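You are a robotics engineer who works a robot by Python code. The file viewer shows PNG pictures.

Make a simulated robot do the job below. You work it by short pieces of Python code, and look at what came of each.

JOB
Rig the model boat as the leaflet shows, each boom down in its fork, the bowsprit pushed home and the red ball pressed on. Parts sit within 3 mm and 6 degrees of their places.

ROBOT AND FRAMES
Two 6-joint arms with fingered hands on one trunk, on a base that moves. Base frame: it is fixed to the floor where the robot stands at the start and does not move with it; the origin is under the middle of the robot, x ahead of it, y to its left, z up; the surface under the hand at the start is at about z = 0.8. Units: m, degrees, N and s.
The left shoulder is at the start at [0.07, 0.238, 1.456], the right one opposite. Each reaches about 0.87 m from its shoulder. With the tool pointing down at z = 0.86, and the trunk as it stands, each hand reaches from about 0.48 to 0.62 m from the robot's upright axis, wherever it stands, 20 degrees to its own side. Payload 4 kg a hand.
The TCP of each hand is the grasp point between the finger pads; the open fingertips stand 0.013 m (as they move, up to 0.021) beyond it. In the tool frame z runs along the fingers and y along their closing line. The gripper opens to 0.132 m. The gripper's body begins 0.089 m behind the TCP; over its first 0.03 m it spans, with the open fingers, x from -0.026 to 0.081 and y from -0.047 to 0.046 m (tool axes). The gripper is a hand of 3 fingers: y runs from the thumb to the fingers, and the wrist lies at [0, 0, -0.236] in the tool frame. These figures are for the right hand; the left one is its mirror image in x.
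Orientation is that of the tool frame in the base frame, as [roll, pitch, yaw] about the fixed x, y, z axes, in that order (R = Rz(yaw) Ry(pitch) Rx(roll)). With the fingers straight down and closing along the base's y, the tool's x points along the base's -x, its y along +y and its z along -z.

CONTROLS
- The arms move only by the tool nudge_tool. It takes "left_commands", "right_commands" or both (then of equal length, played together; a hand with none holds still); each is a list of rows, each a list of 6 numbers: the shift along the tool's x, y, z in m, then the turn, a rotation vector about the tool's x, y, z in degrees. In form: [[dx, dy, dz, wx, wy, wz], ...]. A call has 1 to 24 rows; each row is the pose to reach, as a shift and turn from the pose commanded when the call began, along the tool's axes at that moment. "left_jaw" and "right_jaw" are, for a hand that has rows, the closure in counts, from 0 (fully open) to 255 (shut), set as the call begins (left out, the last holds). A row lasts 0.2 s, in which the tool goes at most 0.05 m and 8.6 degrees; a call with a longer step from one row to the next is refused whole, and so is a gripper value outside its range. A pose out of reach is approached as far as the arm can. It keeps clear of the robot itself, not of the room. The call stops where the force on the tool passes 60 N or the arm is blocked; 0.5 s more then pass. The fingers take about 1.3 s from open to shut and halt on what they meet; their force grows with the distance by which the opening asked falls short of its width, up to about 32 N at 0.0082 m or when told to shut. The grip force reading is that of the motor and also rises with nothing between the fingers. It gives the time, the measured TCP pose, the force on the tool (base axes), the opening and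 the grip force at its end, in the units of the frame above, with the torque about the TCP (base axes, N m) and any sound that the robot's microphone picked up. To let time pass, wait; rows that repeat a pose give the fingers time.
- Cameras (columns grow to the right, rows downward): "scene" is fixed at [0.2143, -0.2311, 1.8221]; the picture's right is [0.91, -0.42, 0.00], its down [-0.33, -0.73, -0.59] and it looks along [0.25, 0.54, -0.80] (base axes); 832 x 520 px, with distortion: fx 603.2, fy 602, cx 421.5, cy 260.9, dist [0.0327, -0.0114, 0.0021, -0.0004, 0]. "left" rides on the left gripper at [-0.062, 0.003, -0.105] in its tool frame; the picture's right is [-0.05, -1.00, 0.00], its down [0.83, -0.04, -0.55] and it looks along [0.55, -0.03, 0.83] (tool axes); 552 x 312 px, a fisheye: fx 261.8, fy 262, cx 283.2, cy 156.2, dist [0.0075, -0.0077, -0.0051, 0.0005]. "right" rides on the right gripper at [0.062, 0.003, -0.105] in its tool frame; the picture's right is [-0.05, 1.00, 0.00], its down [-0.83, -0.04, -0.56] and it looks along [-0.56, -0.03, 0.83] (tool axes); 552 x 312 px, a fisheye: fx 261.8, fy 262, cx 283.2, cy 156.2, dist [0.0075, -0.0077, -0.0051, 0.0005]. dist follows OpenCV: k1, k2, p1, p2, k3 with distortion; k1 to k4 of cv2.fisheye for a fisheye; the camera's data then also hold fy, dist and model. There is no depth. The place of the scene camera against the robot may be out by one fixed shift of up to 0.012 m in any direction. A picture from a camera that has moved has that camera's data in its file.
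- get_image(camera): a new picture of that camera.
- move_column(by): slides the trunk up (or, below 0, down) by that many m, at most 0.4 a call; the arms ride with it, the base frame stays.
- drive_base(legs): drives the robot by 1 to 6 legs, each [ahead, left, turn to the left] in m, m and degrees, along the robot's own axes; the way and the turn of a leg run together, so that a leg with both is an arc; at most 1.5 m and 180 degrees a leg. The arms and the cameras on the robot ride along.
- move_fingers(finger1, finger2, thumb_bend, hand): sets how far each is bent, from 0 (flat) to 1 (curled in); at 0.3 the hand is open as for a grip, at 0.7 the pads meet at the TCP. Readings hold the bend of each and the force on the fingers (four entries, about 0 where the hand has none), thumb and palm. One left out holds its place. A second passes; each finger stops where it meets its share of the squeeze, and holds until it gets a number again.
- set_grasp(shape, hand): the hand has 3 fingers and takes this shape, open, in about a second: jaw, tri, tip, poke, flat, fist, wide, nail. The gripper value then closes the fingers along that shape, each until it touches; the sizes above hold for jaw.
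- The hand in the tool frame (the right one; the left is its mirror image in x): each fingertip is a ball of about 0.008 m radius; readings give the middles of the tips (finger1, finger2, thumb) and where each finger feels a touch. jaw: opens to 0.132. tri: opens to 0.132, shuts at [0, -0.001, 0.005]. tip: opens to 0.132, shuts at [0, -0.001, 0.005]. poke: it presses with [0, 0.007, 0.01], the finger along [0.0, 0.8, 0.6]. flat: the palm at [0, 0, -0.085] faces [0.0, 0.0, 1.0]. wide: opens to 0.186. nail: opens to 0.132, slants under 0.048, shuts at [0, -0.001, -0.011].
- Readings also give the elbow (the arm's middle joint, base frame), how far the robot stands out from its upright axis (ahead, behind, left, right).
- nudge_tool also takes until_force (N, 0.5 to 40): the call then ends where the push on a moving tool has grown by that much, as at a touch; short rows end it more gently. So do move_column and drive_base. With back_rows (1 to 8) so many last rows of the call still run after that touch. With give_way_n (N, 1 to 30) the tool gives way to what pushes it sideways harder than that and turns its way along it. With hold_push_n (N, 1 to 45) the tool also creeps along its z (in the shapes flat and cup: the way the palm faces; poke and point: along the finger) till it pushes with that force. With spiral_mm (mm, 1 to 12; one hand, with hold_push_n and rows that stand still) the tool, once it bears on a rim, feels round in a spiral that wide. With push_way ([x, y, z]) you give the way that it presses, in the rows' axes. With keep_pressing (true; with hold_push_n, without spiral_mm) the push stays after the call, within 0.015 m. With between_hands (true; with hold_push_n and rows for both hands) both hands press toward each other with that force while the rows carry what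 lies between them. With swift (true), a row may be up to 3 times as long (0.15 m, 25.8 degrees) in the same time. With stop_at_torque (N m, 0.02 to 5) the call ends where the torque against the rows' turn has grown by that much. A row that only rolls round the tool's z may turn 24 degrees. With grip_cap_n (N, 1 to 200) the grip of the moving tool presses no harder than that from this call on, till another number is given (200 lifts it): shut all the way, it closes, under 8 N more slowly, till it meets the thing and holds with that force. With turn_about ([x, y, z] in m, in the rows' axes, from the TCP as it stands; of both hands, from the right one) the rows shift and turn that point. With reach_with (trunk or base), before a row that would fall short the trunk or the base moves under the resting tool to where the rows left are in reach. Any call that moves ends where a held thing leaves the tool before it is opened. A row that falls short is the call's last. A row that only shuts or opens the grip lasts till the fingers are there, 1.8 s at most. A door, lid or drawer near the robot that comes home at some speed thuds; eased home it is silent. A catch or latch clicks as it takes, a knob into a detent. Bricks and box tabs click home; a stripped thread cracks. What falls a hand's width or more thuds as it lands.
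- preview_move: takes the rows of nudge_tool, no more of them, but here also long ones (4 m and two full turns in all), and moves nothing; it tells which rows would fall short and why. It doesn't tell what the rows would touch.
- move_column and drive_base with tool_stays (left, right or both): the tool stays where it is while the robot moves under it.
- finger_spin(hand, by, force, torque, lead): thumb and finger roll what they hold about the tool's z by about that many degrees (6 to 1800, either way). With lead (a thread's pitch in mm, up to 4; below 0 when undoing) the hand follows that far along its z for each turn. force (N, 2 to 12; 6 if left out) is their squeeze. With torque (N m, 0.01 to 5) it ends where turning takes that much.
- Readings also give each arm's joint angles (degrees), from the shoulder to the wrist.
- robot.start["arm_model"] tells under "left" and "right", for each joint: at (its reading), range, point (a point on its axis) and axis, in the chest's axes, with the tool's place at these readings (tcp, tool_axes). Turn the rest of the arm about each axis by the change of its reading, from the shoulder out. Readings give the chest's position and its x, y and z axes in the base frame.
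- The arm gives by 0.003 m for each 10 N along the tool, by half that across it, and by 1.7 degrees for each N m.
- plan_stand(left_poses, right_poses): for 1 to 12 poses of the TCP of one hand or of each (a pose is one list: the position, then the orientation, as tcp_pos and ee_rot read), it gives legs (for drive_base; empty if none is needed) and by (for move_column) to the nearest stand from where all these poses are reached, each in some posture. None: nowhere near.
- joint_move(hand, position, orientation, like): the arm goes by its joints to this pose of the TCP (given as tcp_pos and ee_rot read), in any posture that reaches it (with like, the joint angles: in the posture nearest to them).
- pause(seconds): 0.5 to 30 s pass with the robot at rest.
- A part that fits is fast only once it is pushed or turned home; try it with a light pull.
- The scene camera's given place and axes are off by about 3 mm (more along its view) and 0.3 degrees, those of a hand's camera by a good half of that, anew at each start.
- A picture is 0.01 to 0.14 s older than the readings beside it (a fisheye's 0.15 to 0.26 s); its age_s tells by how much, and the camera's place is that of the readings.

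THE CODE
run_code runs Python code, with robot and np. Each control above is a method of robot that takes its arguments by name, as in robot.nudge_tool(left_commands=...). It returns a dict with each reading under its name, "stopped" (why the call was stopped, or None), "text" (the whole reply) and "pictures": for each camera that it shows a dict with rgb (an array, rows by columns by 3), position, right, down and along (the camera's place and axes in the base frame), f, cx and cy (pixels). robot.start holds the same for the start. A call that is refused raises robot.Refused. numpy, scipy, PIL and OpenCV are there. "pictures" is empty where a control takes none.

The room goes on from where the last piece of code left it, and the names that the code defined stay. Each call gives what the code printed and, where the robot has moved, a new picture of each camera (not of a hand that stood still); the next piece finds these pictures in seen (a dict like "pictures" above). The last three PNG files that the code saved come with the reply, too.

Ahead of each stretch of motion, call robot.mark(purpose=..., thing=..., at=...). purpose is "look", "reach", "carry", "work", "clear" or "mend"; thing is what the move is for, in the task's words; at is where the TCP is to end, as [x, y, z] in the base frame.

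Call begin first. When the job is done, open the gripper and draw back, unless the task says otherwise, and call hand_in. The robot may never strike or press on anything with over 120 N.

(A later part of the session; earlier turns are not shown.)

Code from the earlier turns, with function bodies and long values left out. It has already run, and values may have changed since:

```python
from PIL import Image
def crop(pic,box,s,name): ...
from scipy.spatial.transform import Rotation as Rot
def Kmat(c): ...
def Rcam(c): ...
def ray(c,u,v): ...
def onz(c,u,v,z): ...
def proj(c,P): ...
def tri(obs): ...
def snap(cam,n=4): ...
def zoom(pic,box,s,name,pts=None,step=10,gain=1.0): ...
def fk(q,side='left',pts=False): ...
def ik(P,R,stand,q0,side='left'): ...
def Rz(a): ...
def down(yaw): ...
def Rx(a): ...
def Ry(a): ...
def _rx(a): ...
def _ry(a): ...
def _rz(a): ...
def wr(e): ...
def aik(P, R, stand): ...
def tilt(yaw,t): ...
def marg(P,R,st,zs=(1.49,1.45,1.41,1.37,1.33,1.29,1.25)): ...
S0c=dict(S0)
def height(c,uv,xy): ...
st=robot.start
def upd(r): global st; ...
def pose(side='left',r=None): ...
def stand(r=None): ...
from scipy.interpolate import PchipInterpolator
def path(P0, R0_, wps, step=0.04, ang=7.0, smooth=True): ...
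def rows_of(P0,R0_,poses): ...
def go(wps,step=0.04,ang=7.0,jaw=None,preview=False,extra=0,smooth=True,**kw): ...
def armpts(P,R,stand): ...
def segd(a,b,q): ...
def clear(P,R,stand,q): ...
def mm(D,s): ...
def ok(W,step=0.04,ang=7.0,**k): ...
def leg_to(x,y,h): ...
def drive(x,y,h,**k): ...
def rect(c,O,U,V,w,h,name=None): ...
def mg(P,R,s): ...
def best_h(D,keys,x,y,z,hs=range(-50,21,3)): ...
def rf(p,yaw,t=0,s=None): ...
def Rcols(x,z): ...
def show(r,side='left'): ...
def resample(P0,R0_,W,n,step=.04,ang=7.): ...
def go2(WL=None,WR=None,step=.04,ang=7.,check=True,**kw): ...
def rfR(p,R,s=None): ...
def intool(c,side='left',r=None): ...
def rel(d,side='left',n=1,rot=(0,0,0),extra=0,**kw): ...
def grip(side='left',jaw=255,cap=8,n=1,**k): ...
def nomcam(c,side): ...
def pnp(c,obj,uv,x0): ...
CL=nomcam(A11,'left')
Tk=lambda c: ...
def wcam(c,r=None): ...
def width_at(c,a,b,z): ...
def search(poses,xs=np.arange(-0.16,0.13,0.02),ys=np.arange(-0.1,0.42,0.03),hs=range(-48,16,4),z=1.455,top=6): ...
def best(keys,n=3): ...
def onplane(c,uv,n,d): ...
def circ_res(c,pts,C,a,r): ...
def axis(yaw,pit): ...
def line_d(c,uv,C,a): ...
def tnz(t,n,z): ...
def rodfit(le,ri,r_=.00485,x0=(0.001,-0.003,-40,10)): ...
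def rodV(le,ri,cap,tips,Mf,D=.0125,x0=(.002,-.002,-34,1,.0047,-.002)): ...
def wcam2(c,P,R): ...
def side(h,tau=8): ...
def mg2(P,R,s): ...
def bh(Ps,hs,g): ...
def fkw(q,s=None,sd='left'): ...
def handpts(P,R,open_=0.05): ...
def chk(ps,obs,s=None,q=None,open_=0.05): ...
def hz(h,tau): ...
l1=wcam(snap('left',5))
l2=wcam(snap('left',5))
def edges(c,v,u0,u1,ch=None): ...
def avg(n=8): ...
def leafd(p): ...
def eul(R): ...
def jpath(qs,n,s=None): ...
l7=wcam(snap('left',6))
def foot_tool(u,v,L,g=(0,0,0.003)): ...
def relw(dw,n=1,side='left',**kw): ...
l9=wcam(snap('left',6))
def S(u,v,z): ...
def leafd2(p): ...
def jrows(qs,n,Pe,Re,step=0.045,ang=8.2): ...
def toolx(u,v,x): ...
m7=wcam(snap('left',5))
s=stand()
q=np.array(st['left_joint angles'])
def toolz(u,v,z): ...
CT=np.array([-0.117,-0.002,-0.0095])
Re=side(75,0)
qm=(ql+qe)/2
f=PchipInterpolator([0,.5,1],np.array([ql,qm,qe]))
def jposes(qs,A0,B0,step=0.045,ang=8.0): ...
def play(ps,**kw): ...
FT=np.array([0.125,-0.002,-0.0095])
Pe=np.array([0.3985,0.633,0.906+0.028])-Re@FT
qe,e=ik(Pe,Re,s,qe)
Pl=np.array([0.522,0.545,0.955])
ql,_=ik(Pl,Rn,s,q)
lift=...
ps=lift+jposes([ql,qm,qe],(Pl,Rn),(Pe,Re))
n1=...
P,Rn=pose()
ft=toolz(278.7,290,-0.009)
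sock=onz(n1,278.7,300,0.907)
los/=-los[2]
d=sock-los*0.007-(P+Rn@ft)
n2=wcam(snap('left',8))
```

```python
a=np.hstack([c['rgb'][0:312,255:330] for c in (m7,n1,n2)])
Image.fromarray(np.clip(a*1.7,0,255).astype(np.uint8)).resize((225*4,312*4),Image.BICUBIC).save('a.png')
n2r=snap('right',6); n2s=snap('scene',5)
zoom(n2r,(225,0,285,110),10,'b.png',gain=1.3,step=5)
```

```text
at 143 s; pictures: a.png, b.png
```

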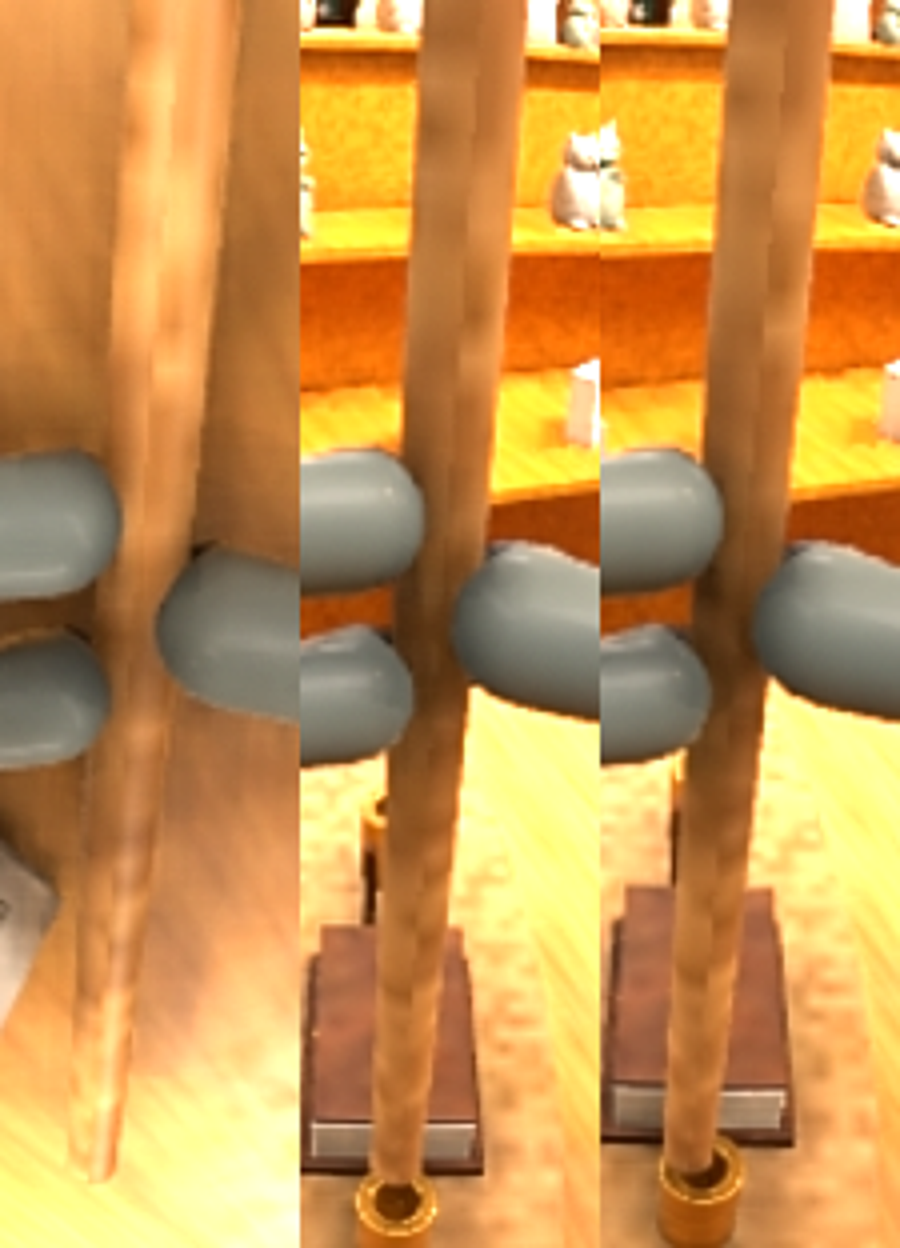

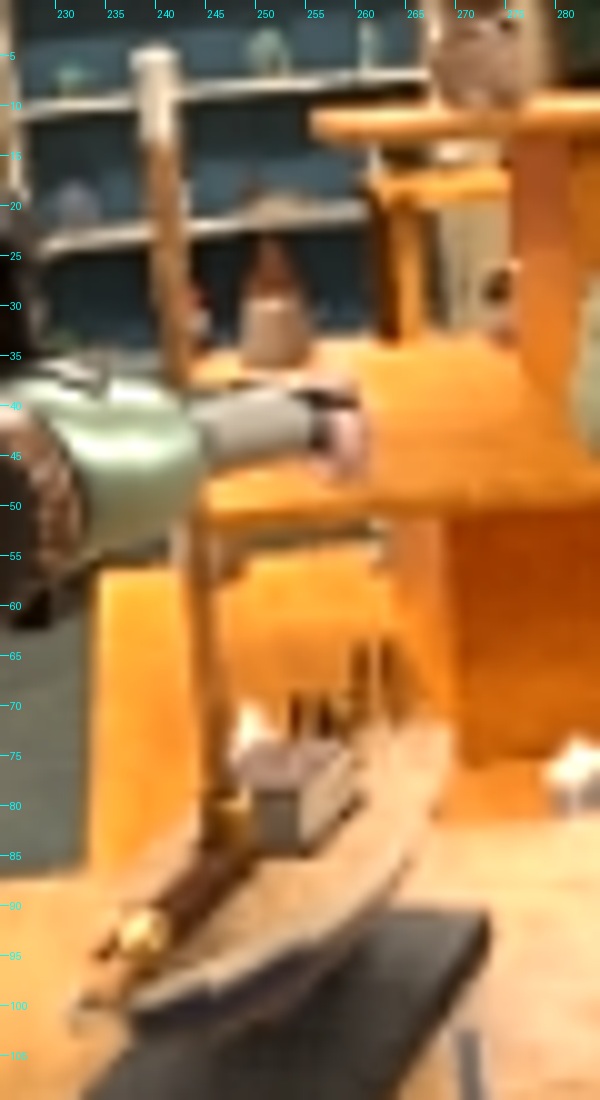

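```python
rows=[[-0.003,0,0,0,0,0],[-0.0055,-0.0005,-0.001,0,0,0],[-0.0055,-0.0012,-0.0028,0,0,0]]
r=upd(robot.nudge_tool(left_commands=rows)); show(r)
n3=wcam(snap('left',8))
zoom(n3,(250,260,310,312),16,'b.png',gain=1.4,step=5)
```

```text
left stopped None t 143.5 pos [0.3966, 0.6379, 1.0437] rot [87.1, 89.8, 162.2] F [-0.2, 0.3, 0.5]  M [0.02, 0.01, 0.01] w 0.0035 gf 9.1
   q [-28.6, 39.0, 0.0, 109.7, 124.5, 90.3, 12.6] stand (0.0411, 0.0346, -2.5, 1.3706) ff [3.8, 3.8, 0.1, 0.0, 8.5, 0.0] {'left_touch': [[-0.0129, 0.003, -0.0047], [0.0119, 0.0035, -0.0053], [-0.0002, -0.0058, -0.0056]]}
at 143 s; pictures: scene, right, left, b.png
```

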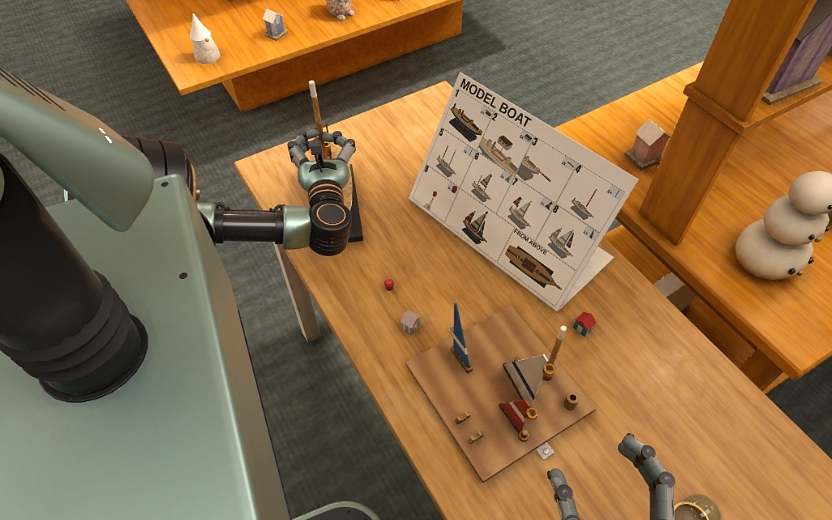

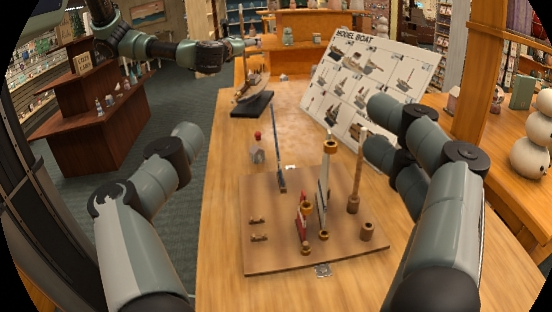

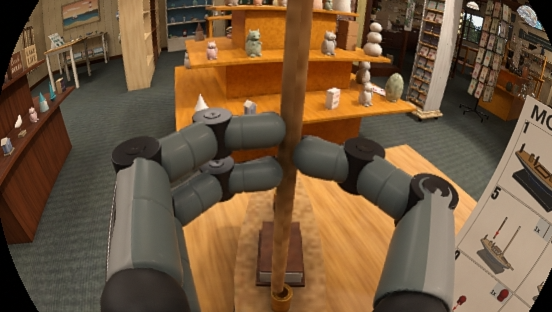

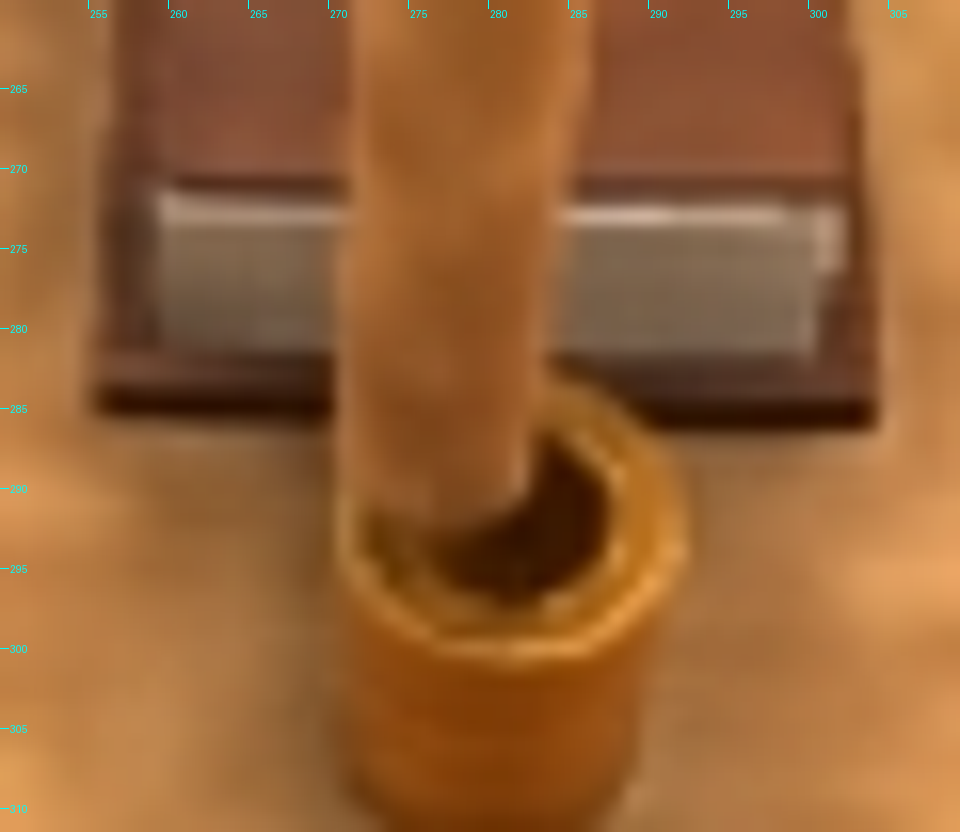

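```python
rel([-0.0003,-0.0037,-0.002],n=2)
n4=wcam(snap('left',8))
zoom(n4,(250,260,310,312),16,'b.png',gain=1.4,step=5)
```

```text
left stopped None t 144.3 pos [0.4012, 0.6336, 1.0443] rot [89.3, 89.8, 164.4] F [-0.2, -0.8, -0.1]  M [-0.02, -0.02, 0.03] w 0.0035 gf 9.1
   q [-27.7, 38.0, 0.0, 109.7, 123.8, 90.0, 11.6] stand (0.0411, 0.0346, -2.5, 1.3706) ff [3.7, 3.7, 0.0, 0.0, 8.6, 0.0] {'left_touch': [[-0.0118, 0.0026, -0.0042], [0.0117, 0.0038, -0.0048], [-0.0001, -0.006, -0.0056]]}
at 144 s; pictures: scene, right, left, b.png
```

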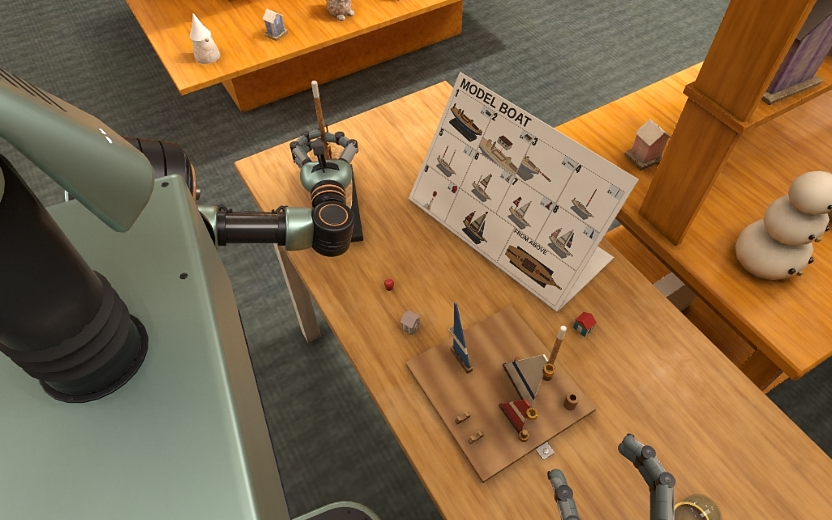

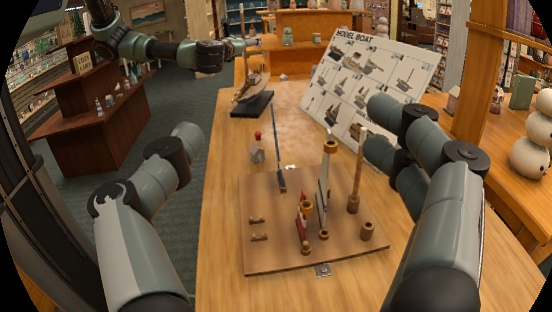

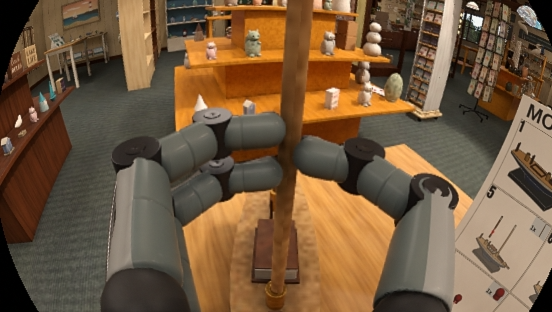

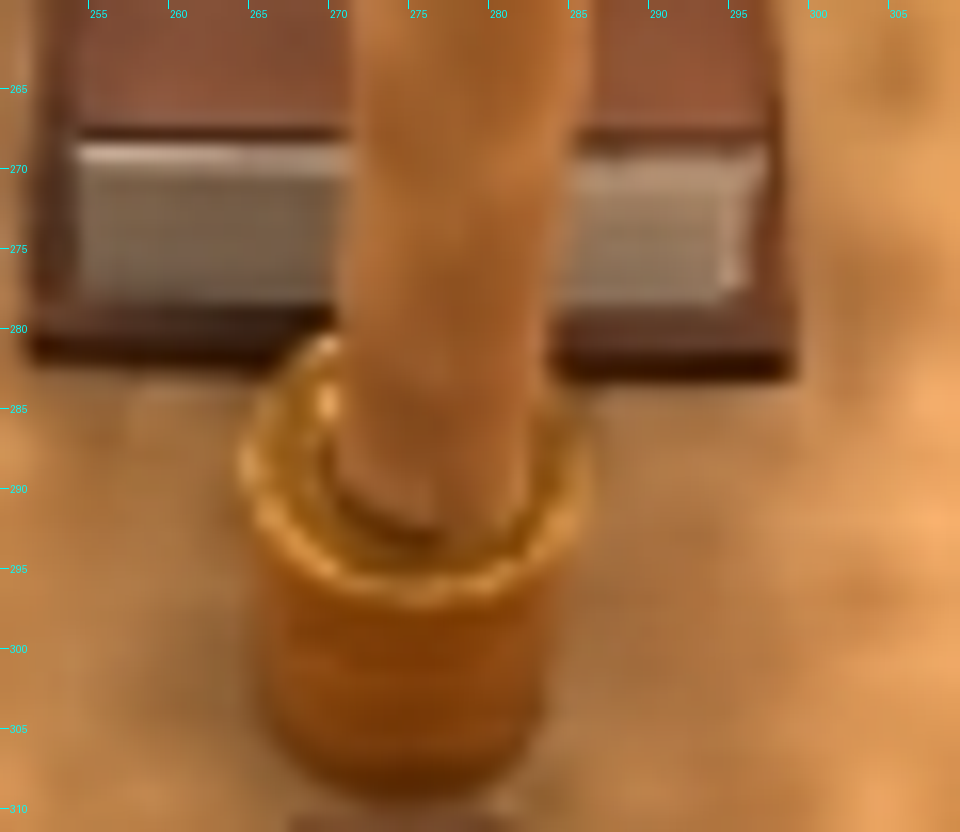

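```python
rows=[[0.0008,0.0009,0.002,0,0,0]]+[[x,0.0011,0.0025,0,0,0] for x in (0.002,0.003,0.004,0.005,0.006,0.007,0.008)]
r=upd(robot.nudge_tool(left_commands=rows,until_force=2.2)); show(r)
n5=wcam(snap('left',8))
zoom(n5,(250,260,310,312),16,'b.png',gain=1.4,step=5)
```

```text
left stopped None t 146.1 pos [0.3996, 0.6353, 1.0366] rot [87.9, 89.9, 162.8] F [0.5, -0.3, -0.9]  M [0.0, -0.01, 0.0] w 0.0035 gf 9.0
   q [-27.4, 37.1, 0.0, 108.4, 122.9, 89.0, 12.2] stand (0.0411, 0.0346, -2.5, 1.3706) ff [3.8, 3.9, 0.1, 0.0, 8.5, 0.0] {'left_touch': [[-0.0119, 0.0028, -0.0044], [0.0123, 0.0029, -0.0044], [0.0003, -0.0057, -0.0067]]}
at 146 s; pictures: scene, right, left, b.png
```

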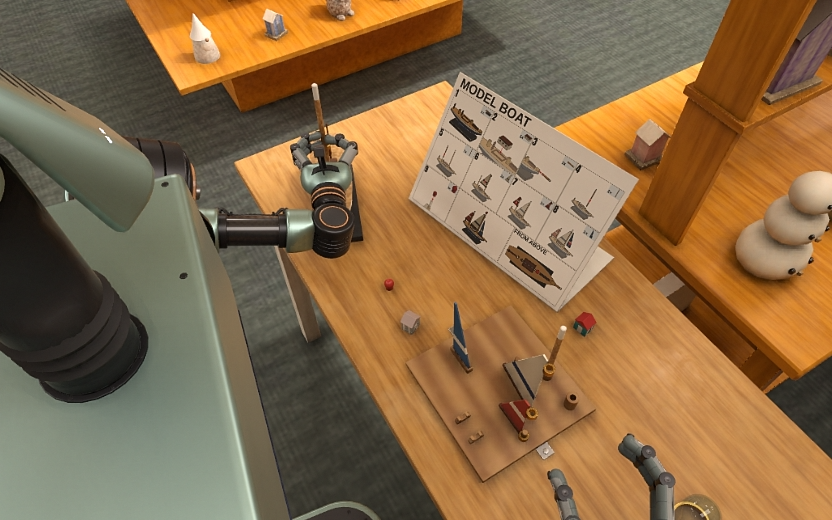

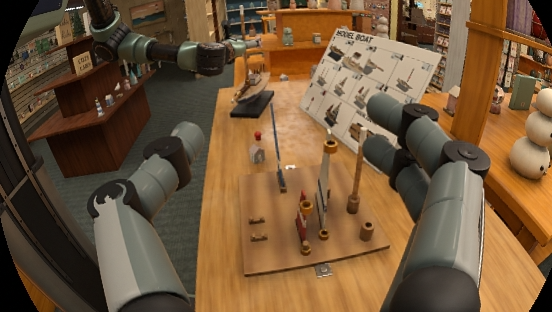

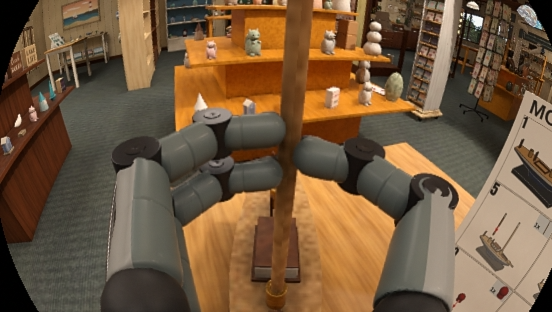

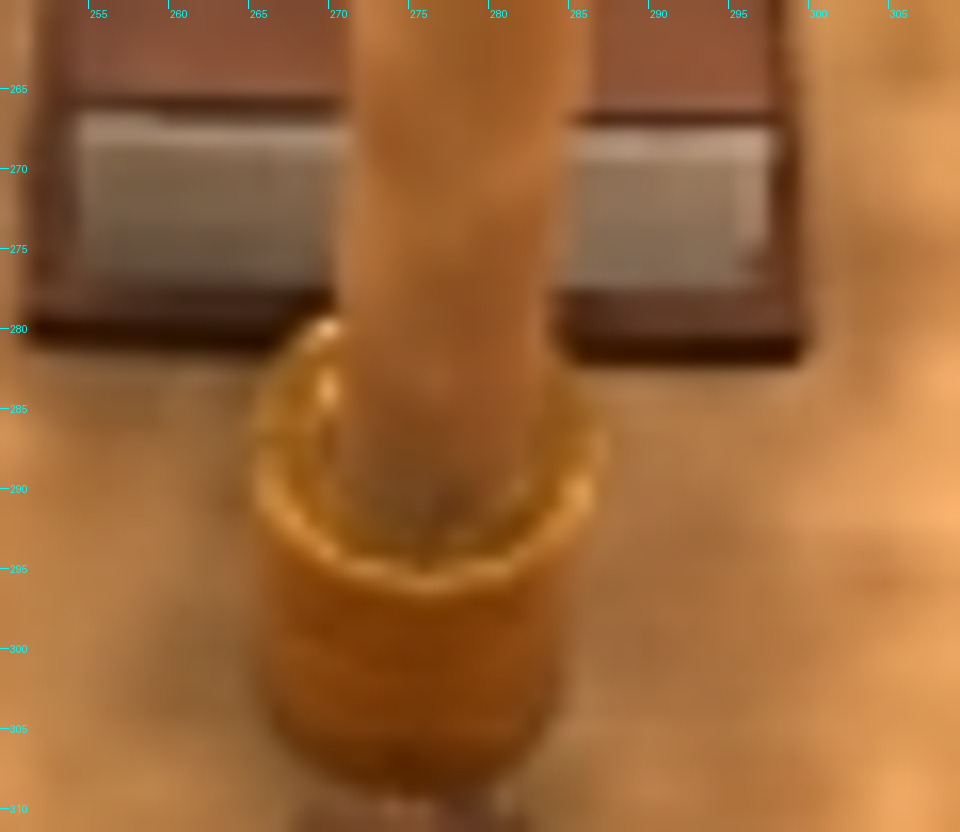

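```python
xs=list(np.arange(0.002,0.0201,0.002))+list(np.arange(0.0213,0.038,0.0013))
rows=[[float(x),0,0,0,0,0] for x in xs][:24]
r=upd(robot.nudge_tool(left_commands=rows,until_force=2.5)); show(r)
n6=wcam(snap('left',8))
zoom(n6,(240,230,320,312),11,'b.png',gain=1.4,step=5)
```

```text
left stopped stopped in row 12 (left hand): the force on the tool changed by as much as was asked; the commanded pose now lies on the row's line, as far along as the tool got t 149.0 pos [0.4009, 0.6372, 1.0158] rot [104.5, 89.8, 179.5] F [-0.7, -0.3, -2.2]  M [0.03, 0.02, 0.0] w 0.0032 gf 9.1
   q [-26.0, 34.0, 0.0, 104.2, 120.2, 86.0, 13.9] stand (0.0411, 0.0346, -2.5, 1.3706) ff [3.6, 3.6, 0.1, 0.0, 7.8, 0.0] {'left_touch': [[-0.0117, 0.003, -0.0059], [0.0133, 0.0031, -0.0052], [-0.0006, -0.0061, -0.0061]]}
at 149 s; pictures: scene, right, left, b.png
```

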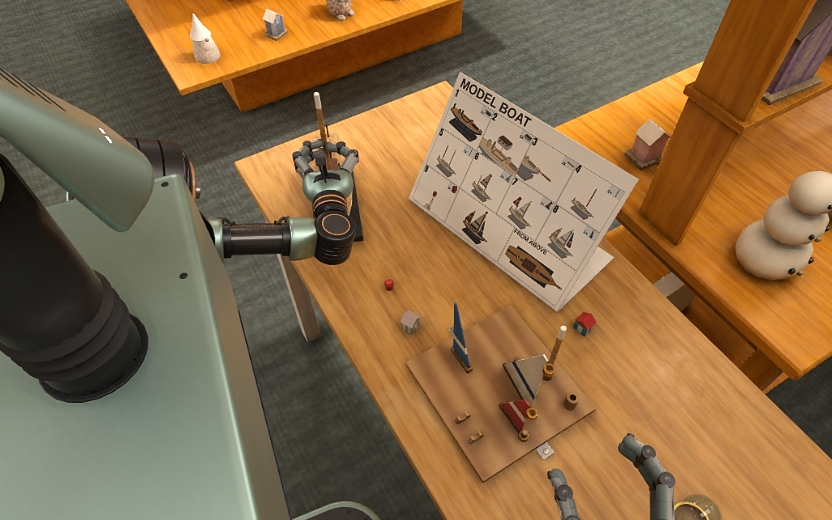

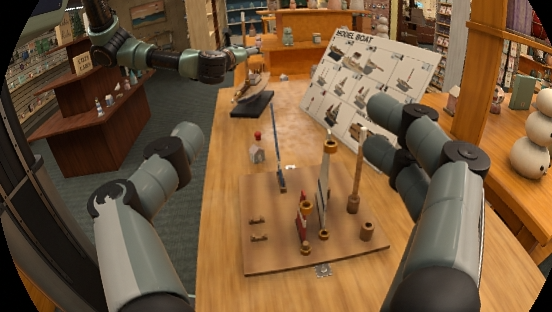

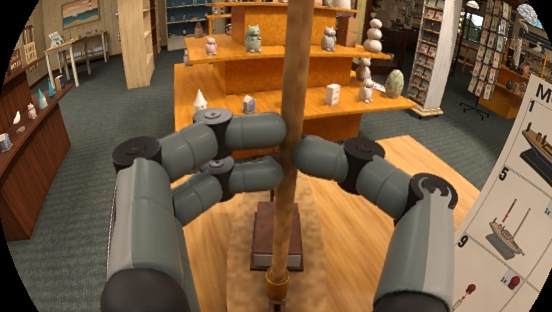

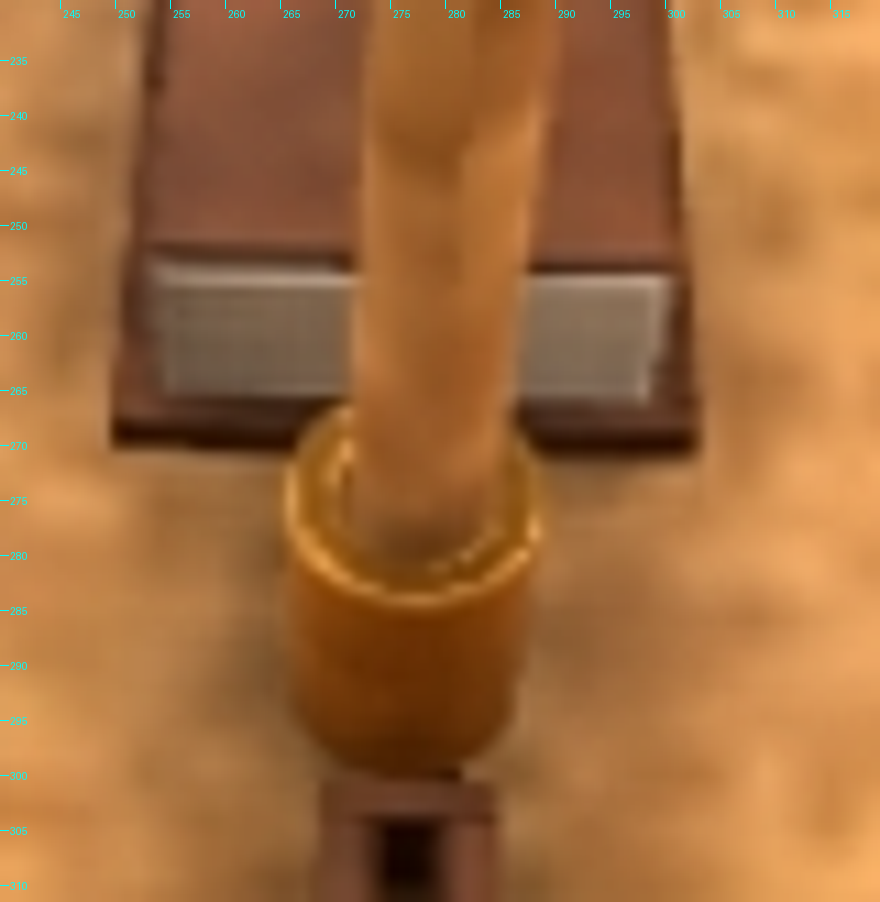

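```python
top=onz(n6,277.3,275.2,0.912); print(top,width_at(n6,(265.2,275),(289.3,275.6),0.912))
P,Rn=pose(); near=top-0.009*Rn[:,2]
print(height(n6,(277.2,284.7),near[:2]),height(n6,(276,300),near[:2]))
s6=snap('scene',6); r6=snap('right',6)
rows=[[x,0,0,0,0,0] for x in (0.0015,0.003,0.0045,0.006,0.0075,0.009)]
r=upd(robot.nudge_tool(left_commands=rows,until_force=10,grip_cap_n=14)); show(r); print([l for l in r['text'].split('\n') if 'sound' in l or 'click' in l])
n7=wcam(snap('left',8)); s7=snap('scene',6)
a=np.hstack([c['rgb'][0:312,255:330] for c in (n6,n7)])
Image.fromarray(np.clip(a*1.7,0,255).astype(np.uint8)).resize((150*4,312*4),Image.BICUBIC).save('a.png')
a=np.hstack([c['rgb'][80:150,300:340] for c in (s6,s7)])
Image.fromarray(np.clip(a*1.2,0,255).astype(np.uint8)).resize((80*12,70*12),Image.BICUBIC).save('b.png')
```

```text
[0.3995 0.6298 0.912 ] 0.01704808620219214
[0.3971 0.6211 0.9141] [0.3971 0.6212 0.8884]
left stopped None t 150.6 pos [0.3994, 0.6355, 1.0121] rot [16.7, 89.7, 91.6] F [0.1, -0.2, 6.3]  M [-0.04, 0.03, 0.0] w 0.0014 gf 14.1
   q [-25.5, 32.8, 0.0, 102.8, 118.8, 85.1, 14.6] stand (0.0411, 0.0346, -2.5, 1.3696) ff [6.0, 6.0, 0.0, 0.0, 13.0, 0.0] {'left_touch': [[-0.0108, 0.0016, -0.004], [0.0125, 0.0023, -0.0048], [-0.0013, -0.007, -0.0048]]}
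[]
at 151 s; pictures: scene, right, left, a.png, b.png
```

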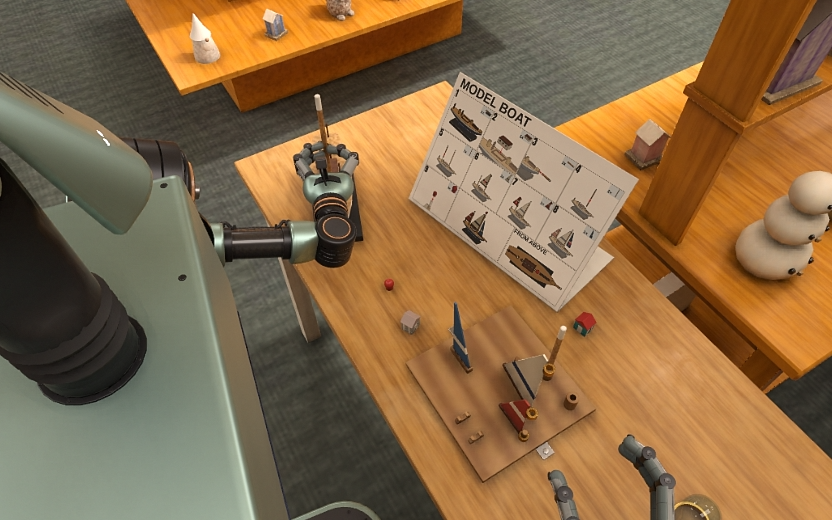

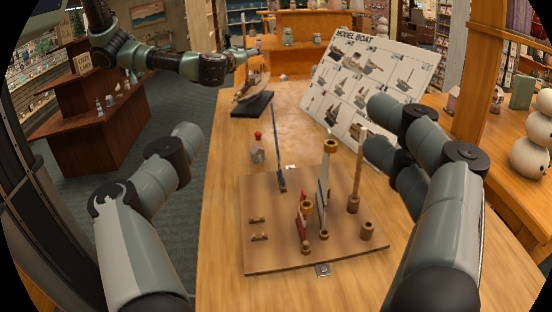

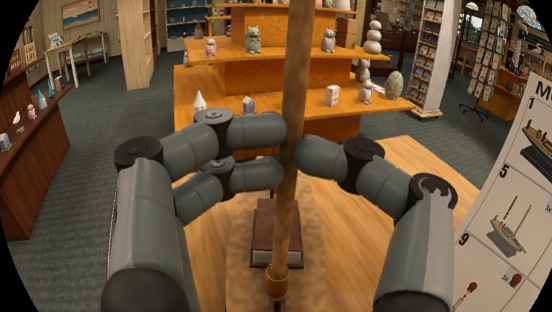

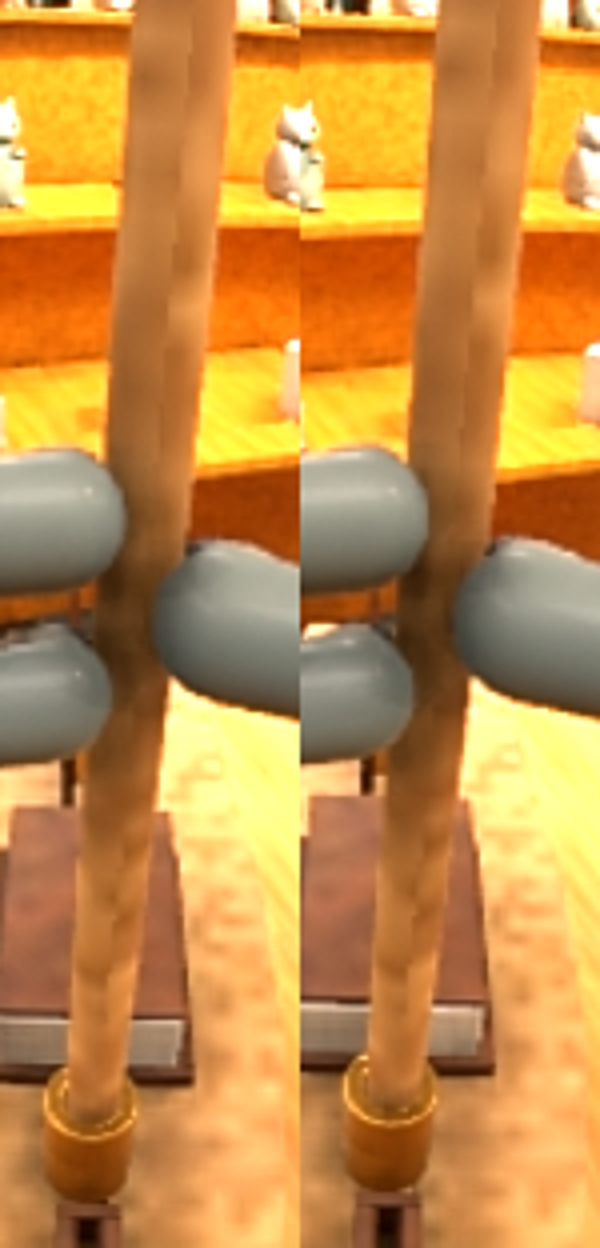

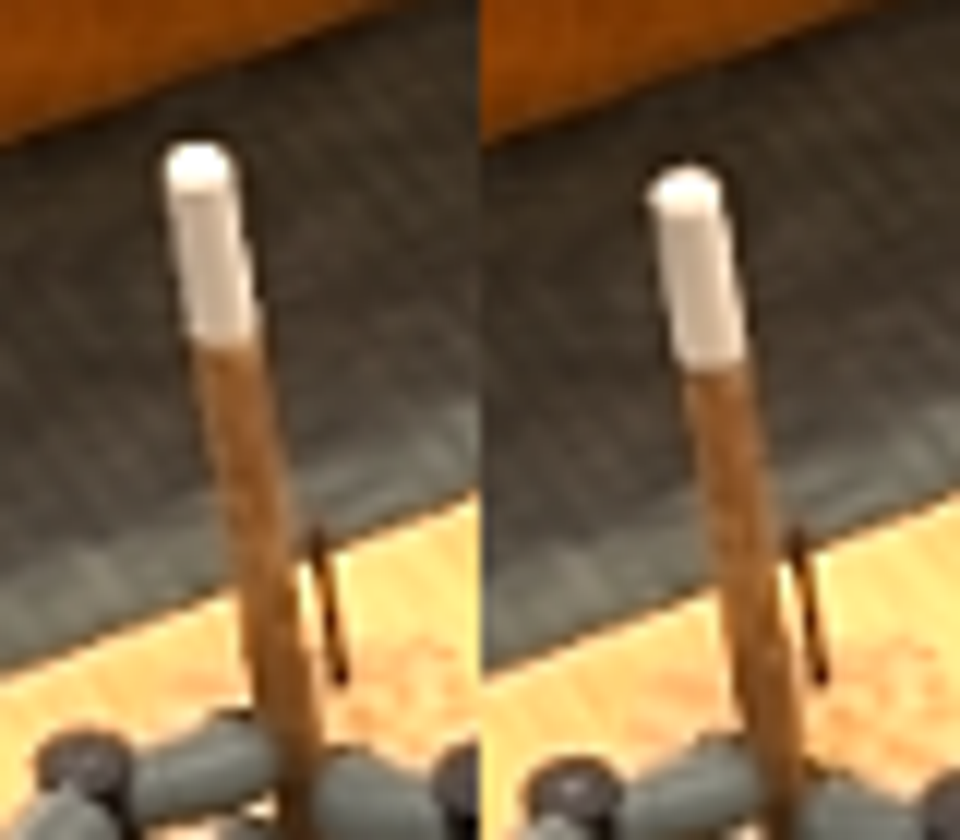

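```python
s=stand(); print(s)
MZ=np.array([0.616,0.114,0.945])
for cz in (1.37,1.33,1.29):
    s2=(*s[:3],cz); print(cz)
    print('  pick',[(h,round(mg2(MZ,side(h,0),s2)),round(mg2(MZ-0.1*side(h,0)[:,2]+[0,0,0.03],side(h,0),s2))) for h in (-65,-70,-75,-80,-85,-90)])
    print('  place',[(h,round(mg2(np.array([0.431,0.753,1.07]),side(h,0),s2)),round(mg2(np.array([0.431,0.753,1.02]),side(h,0),s2))) for h in (0,10,20,30,40)])
# main sail's outline as seen earlier
for nm,c,uvs in (('l1',l1,[(347,149),(271,310)]),):
    pass
print(tri([(l1,345.5,151),(S0c,543.5,354.5)]),tri([(l2,368,188),(l1,345.5,151)]))
print(tri([(l1,284,283),(S0c,513,360.5)]))
```

```text
(0.0411, 0.0346, -2.5, 1.3696)
1.37
  pick [(-65, 16, 28), (-70, 17, 24), (-75, 14, 19), (-80, 8, 13), (-85, -99, -1), (-90, -99, -99)]
  place [(0, 0, 17), (10, -99, 16), (20, -99, 12), (30, -99, 11), (40, -99, 15)]
1.33
  pick [(-65, 17, 33), (-70, 18, 29), (-75, 19, 25), (-80, 17, 20), (-85, 12, 14), (-90, 5, 1)]
  place [(0, -99, 9), (10, -99, -99), (20, -99, -99), (30, -99, -99), (40, -99, -99)]
1.29
  pick [(-65, 19, 37), (-70, 20, 33), (-75, 20, 29), (-80, 20, 25), (-85, 19, 20), (-90, 15, 12)]
  place [(0, -99, -99), (10, -99, -99), (20, -99, -99), (30, -99, -99), (40, -99, -99)]
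(array([0.5522, 0.0838, 1.0074]), [array([0.7, 0.7]), array([ 0.4, -0.2])]) (array([0.5562, 0.0703, 0.9974]), [array([-1. ,  0.6]), array([ 0.7, -0.4])])
(array([0.5533, 0.1441, 0.8798]), [array([1.2, 1.5]), array([ 1.1, -0.3])])
at 151 s; pictures: none, as the robot has not moved
```

```python
P,Rn=pose(); q=np.array(st['left_joint angles']); s=stand()
Rz_=side(-77,0); MZ=np.array([0.616,0.114,0.953])+0.008*Rz_[:,2]
Pb=P-0.035*Rn[:,2]+[0,0,0.004]; qb,_=ik(Pb,Rn,s,q)
Pp=MZ-0.085*Rz_[:,2]+[0.004,0,0.035]; qp,e=ik(Pp,Rz_,s,[10,35,0,50,135,-80,-15]); print(qb.round(),qp.round(),e, ik(MZ,Rz_,s,qp)[0].round())
qm=(qb+qp)/2; qm[0]=-18; qm[1]=42; qm[3]=98; qm[5]=-5
ps=[(Pb,Rn)]+jposes([qb,qm,qp],(Pb,Rn),(Pp,Rz_)); print(len(ps))
mast=[np.array([0.399,0.63,z]) for z in np.arange(0.9,1.14,0.01)]
for Pq,Rq in ps[::2]+ps[-1:]:
    hp=handpts(Pq,Rq,0.025); print(Pq.round(3),Rq[:,2].round(2),'minz',hp[:,2].min().round(3),'leaf',round(min(leafd2(p) for p in hp),3),'mast',round(min(np.linalg.norm(hp-m,axis=1).min() for m in mast),3),'jib',np.linalg.norm(hp-[0.484,0.243,0.97],axis=1).min().round(3),clear(Pq,Rq,s,[0.484,0.243,0.975]))
print(clear(MZ,Rz_,s,[0.484,0.243,0.975]),armpts(MZ,Rz_,s))
```

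```text
[-26.  26.   0. 107. 113.  85.  11.] [ 20.  19.   0.  53. 109. -86. -15.] 1.3361167010745121e-12 [ 25.   9.   0.  42. 102. -82. -22.]
22
[0.39  0.602 1.016] [0.26 0.97 0.01] minz 0.987 leaf 0.216 mast 0.036 jib 0.173 0.142
[0.453 0.596 1.03 ] [0.5  0.86 0.03] minz 0.993 leaf 0.177 mast 0.032 jib 0.181 0.151
[0.51  0.575 1.038] [0.71 0.71 0.03] minz 0.998 leaf 0.145 mast 0.039 jib 0.189 0.159
[0.556 0.542 1.037] [ 0.86  0.5  -0.  ] minz 0.993 leaf 0.121 mast 0.089 jib 0.198 0.167
[0.59  0.502 1.028] [ 0.96  0.27 -0.06] minz 0.982 leaf 0.108 mast 0.124 jib 0.189 0.173
[0.608 0.457 1.012] [ 0.99  0.03 -0.14] minz 0.968 leaf 0.096 mast 0.141 jib 0.164 0.179
[0.611 0.411 0.993] [ 0.95 -0.21 -0.23] minz 0.952 leaf 0.092 mast 0.127 jib 0.124 0.185
[0.605 0.37  0.97 ] [ 0.84 -0.44 -0.31] minz 0.93 leaf 0.092 mast 0.119 jib 0.09 0.188
[0.602 0.331 0.95 ] [ 0.68 -0.65 -0.33] minz 0.913 leaf 0.093 mast 0.129 jib 0.067 0.186
[0.603 0.28  0.95 ] [ 0.5  -0.83 -0.24] minz 0.917 leaf 0.088 mast 0.173 jib 0.046 0.17
[0.604 0.22  0.972] [ 0.32 -0.94 -0.09] minz 0.942 leaf 0.101 mast 0.219 jib 0.042 0.14
[0.603 0.189 0.988] [ 0.22 -0.97 -0.  ] minz 0.96 leaf 0.114 mast 0.248 jib 0.046 0.123
0.046 (array([0.1184, 0.2685, 1.3696]), array([0.2833, 0.31  , 1.0963]), array([0.5647, 0.3362, 0.953 ]))
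at 151 s; pictures: none, as the robot has not moved
```

```python
qm[0]=-12; qm[1]=45; qm[3]=102; qm[5]=-5
Pb=P-0.04*Rn[:,2]+[0,0,0.004]; qb,_=ik(Pb,Rn,s,q)
ps=jposes([qb,qm,qp],(Pb,Rn),(Pp,Rz_)); print(len(ps))
good=True
for Pq,Rq in ps:
    hp=handpts(Pq,Rq,0.025); a,b,c_=min(leafd2(p) for p in hp),min(np.linalg.norm(hp-m,axis=1).min() for m in mast),np.linalg.norm(hp-[0.484,0.243,0.97],axis=1).min()
    print(Pq.round(3),round(a,3),round(b,3),round(c_,3)); good&=min(a,b,c_)>0.028
if good:
    robot.mark(purpose='clear',thing='long mast',at=[float(v) for v in Pb])
    grip('left',195,200)
    r=upd(robot.nudge_tool(left_commands=rows_of(*pose(),[(P-0.015*Rn[:,2]+[0,0,0.003],Rn),(Pb,Rn)]))); show(r)
    o1=wcam(snap('left',5))
    robot.mark(purpose='reach',thing='short mast',at=[float(v) for v in MZ])
    if play(ps):
        o2=wcam(snap('left',6))
        Image.fromarray(o1['rgb']).resize((1104,624),Image.BICUBIC).save('a.png')
        Image.fromarray(o2['rgb']).resize((1380,780),Image.BICUBIC).save('b.png')
```

```text
21
[0.424 0.598 1.028] 0.198 0.007 0.174
[0.458 0.594 1.039] 0.178 0.037 0.177
[0.49  0.585 1.05 ] 0.161 0.032 0.181
[0.521 0.573 1.059] 0.146 0.048 0.184
[0.548 0.557 1.067] 0.134 0.076 0.189
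[0.574 0.539 1.073] 0.125 0.107 0.193
[0.595 0.518 1.078] 0.118 0.126 0.198
[0.614 0.495 1.082] 0.114 0.137 0.195
[0.629 0.471 1.084] 0.112 0.146 0.191
[0.639 0.446 1.084] 0.108 0.14 0.187
[0.646 0.421 1.083] 0.106 0.137 0.177
[0.649 0.396 1.082] 0.108 0.136 0.162
[0.649 0.372 1.077] 0.11 0.138 0.147
[0.647 0.354 1.065] 0.109 0.14 0.133
[0.644 0.339 1.047] 0.105 0.145 0.12
[0.64  0.324 1.026] 0.101 0.154 0.107
[0.634 0.305 1.007] 0.094 0.168 0.092
[0.628 0.281 0.993] 0.09 0.179 0.075
[0.62  0.253 0.986] 0.092 0.197 0.058
[0.612 0.222 0.984] 0.1 0.22 0.045
[0.603 0.189 0.988] 0.114 0.248 0.046
at 151 s; pictures: none, as the robot has not moved
```

```python
Pb=P-0.06*Rn[:,2]+[0.003,0,0.004]; qb,_=ik(Pb,Rn,s,q)
ps=jposes([qb,qm,qp],(Pb,Rn),(Pp,Rz_)); print(len(ps))
dm_=[]
for Pq,Rq in ps:
    hp=handpts(Pq,Rq,0.025); dm_.append([min(leafd2(p) for p in hp),min(np.linalg.norm(hp-m,axis=1).min() for m in mast),np.linalg.norm(hp-[0.484,0.243,0.97],axis=1).min()])
print(np.min(dm_,0))
if np.min(dm_)>0.022:
    robot.mark(purpose='clear',thing='long mast',at=[float(v) for v in Pb])
    grip('left',195,200)
    r=upd(robot.nudge_tool(left_commands=rows_of(*pose(),[(P-0.02*Rn[:,2]+[0,0,0.003],Rn),(Pb,Rn)]))); show(r)
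    o1=wcam(snap('left',5))
    robot.mark(purpose='reach',thing='short mast',at=[float(v) for v in MZ])
    if play(ps):
        o2=wcam(snap('left',6))
        Image.fromarray(o1['rgb']).resize((1104,624),Image.BICUBIC).save('a.png')
        Image.fromarray(o2['rgb']).resize((1380,780),Image.BICUBIC).save('b.png')
```

```text
21
[0.0891 0.0246 0.0449]
left stopped None t 153.0 pos [0.4017, 0.6367, 1.0117] rot [27.2, 89.7, 101.9] F [-0.1, 0.3, 0.2] [-0.38, -0.47, 0.11] M [-0.01, 0.0, 0.03] w 0.0287 gf 0.0
   q [-25.6, 33.0, 0.0, 102.9, 118.9, 85.2, 14.5] stand (0.0411, 0.0346, -2.5, 1.3702) ff [0.0, 0.0, 0.0, 0.1, 0.0, 0.0] {}
   tips [[-0.0122, 0.0237, -0.0103], [0.0118, 0.0227, -0.0103], [0.0001, -0.0256, -0.0119]]
left stopped None t 154.0 pos [0.3875, 0.5797, 1.0113] rot [49.2, 89.6, 124.7] F [-0.3, -0.1, 0.2]  M [-0.01, 0.0, 0.01] w 0.0287 gf 0.0
   q [-26.3, 21.7, 0.0, 108.2, 108.6, 85.0, 9.2] stand (0.0411, 0.0346, -2.5, 1.3702) ff [0.1, 0.0, 0.1, 0.0, 0.1, 0.0] {}
left stopped None t 156.8 pos [0.6455, 0.3991, 1.0882] rot [100.4, 65.8, 87.0] F [-0.1, 1.2, -0.6]  M [0.0, -0.02, 0.02] w 0.0287 gf 0.0
   q [-15.3, 47.6, 0.0, 105.0, 102.2, 1.5, 9.6] stand (0.0411, 0.0346, -2.5, 1.3702) ff [0.1, 0.0, 0.0, 0.0, 0.0, 0.0] {}
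at 157 s; pictures: scene, right, left, a.png, b.png
```

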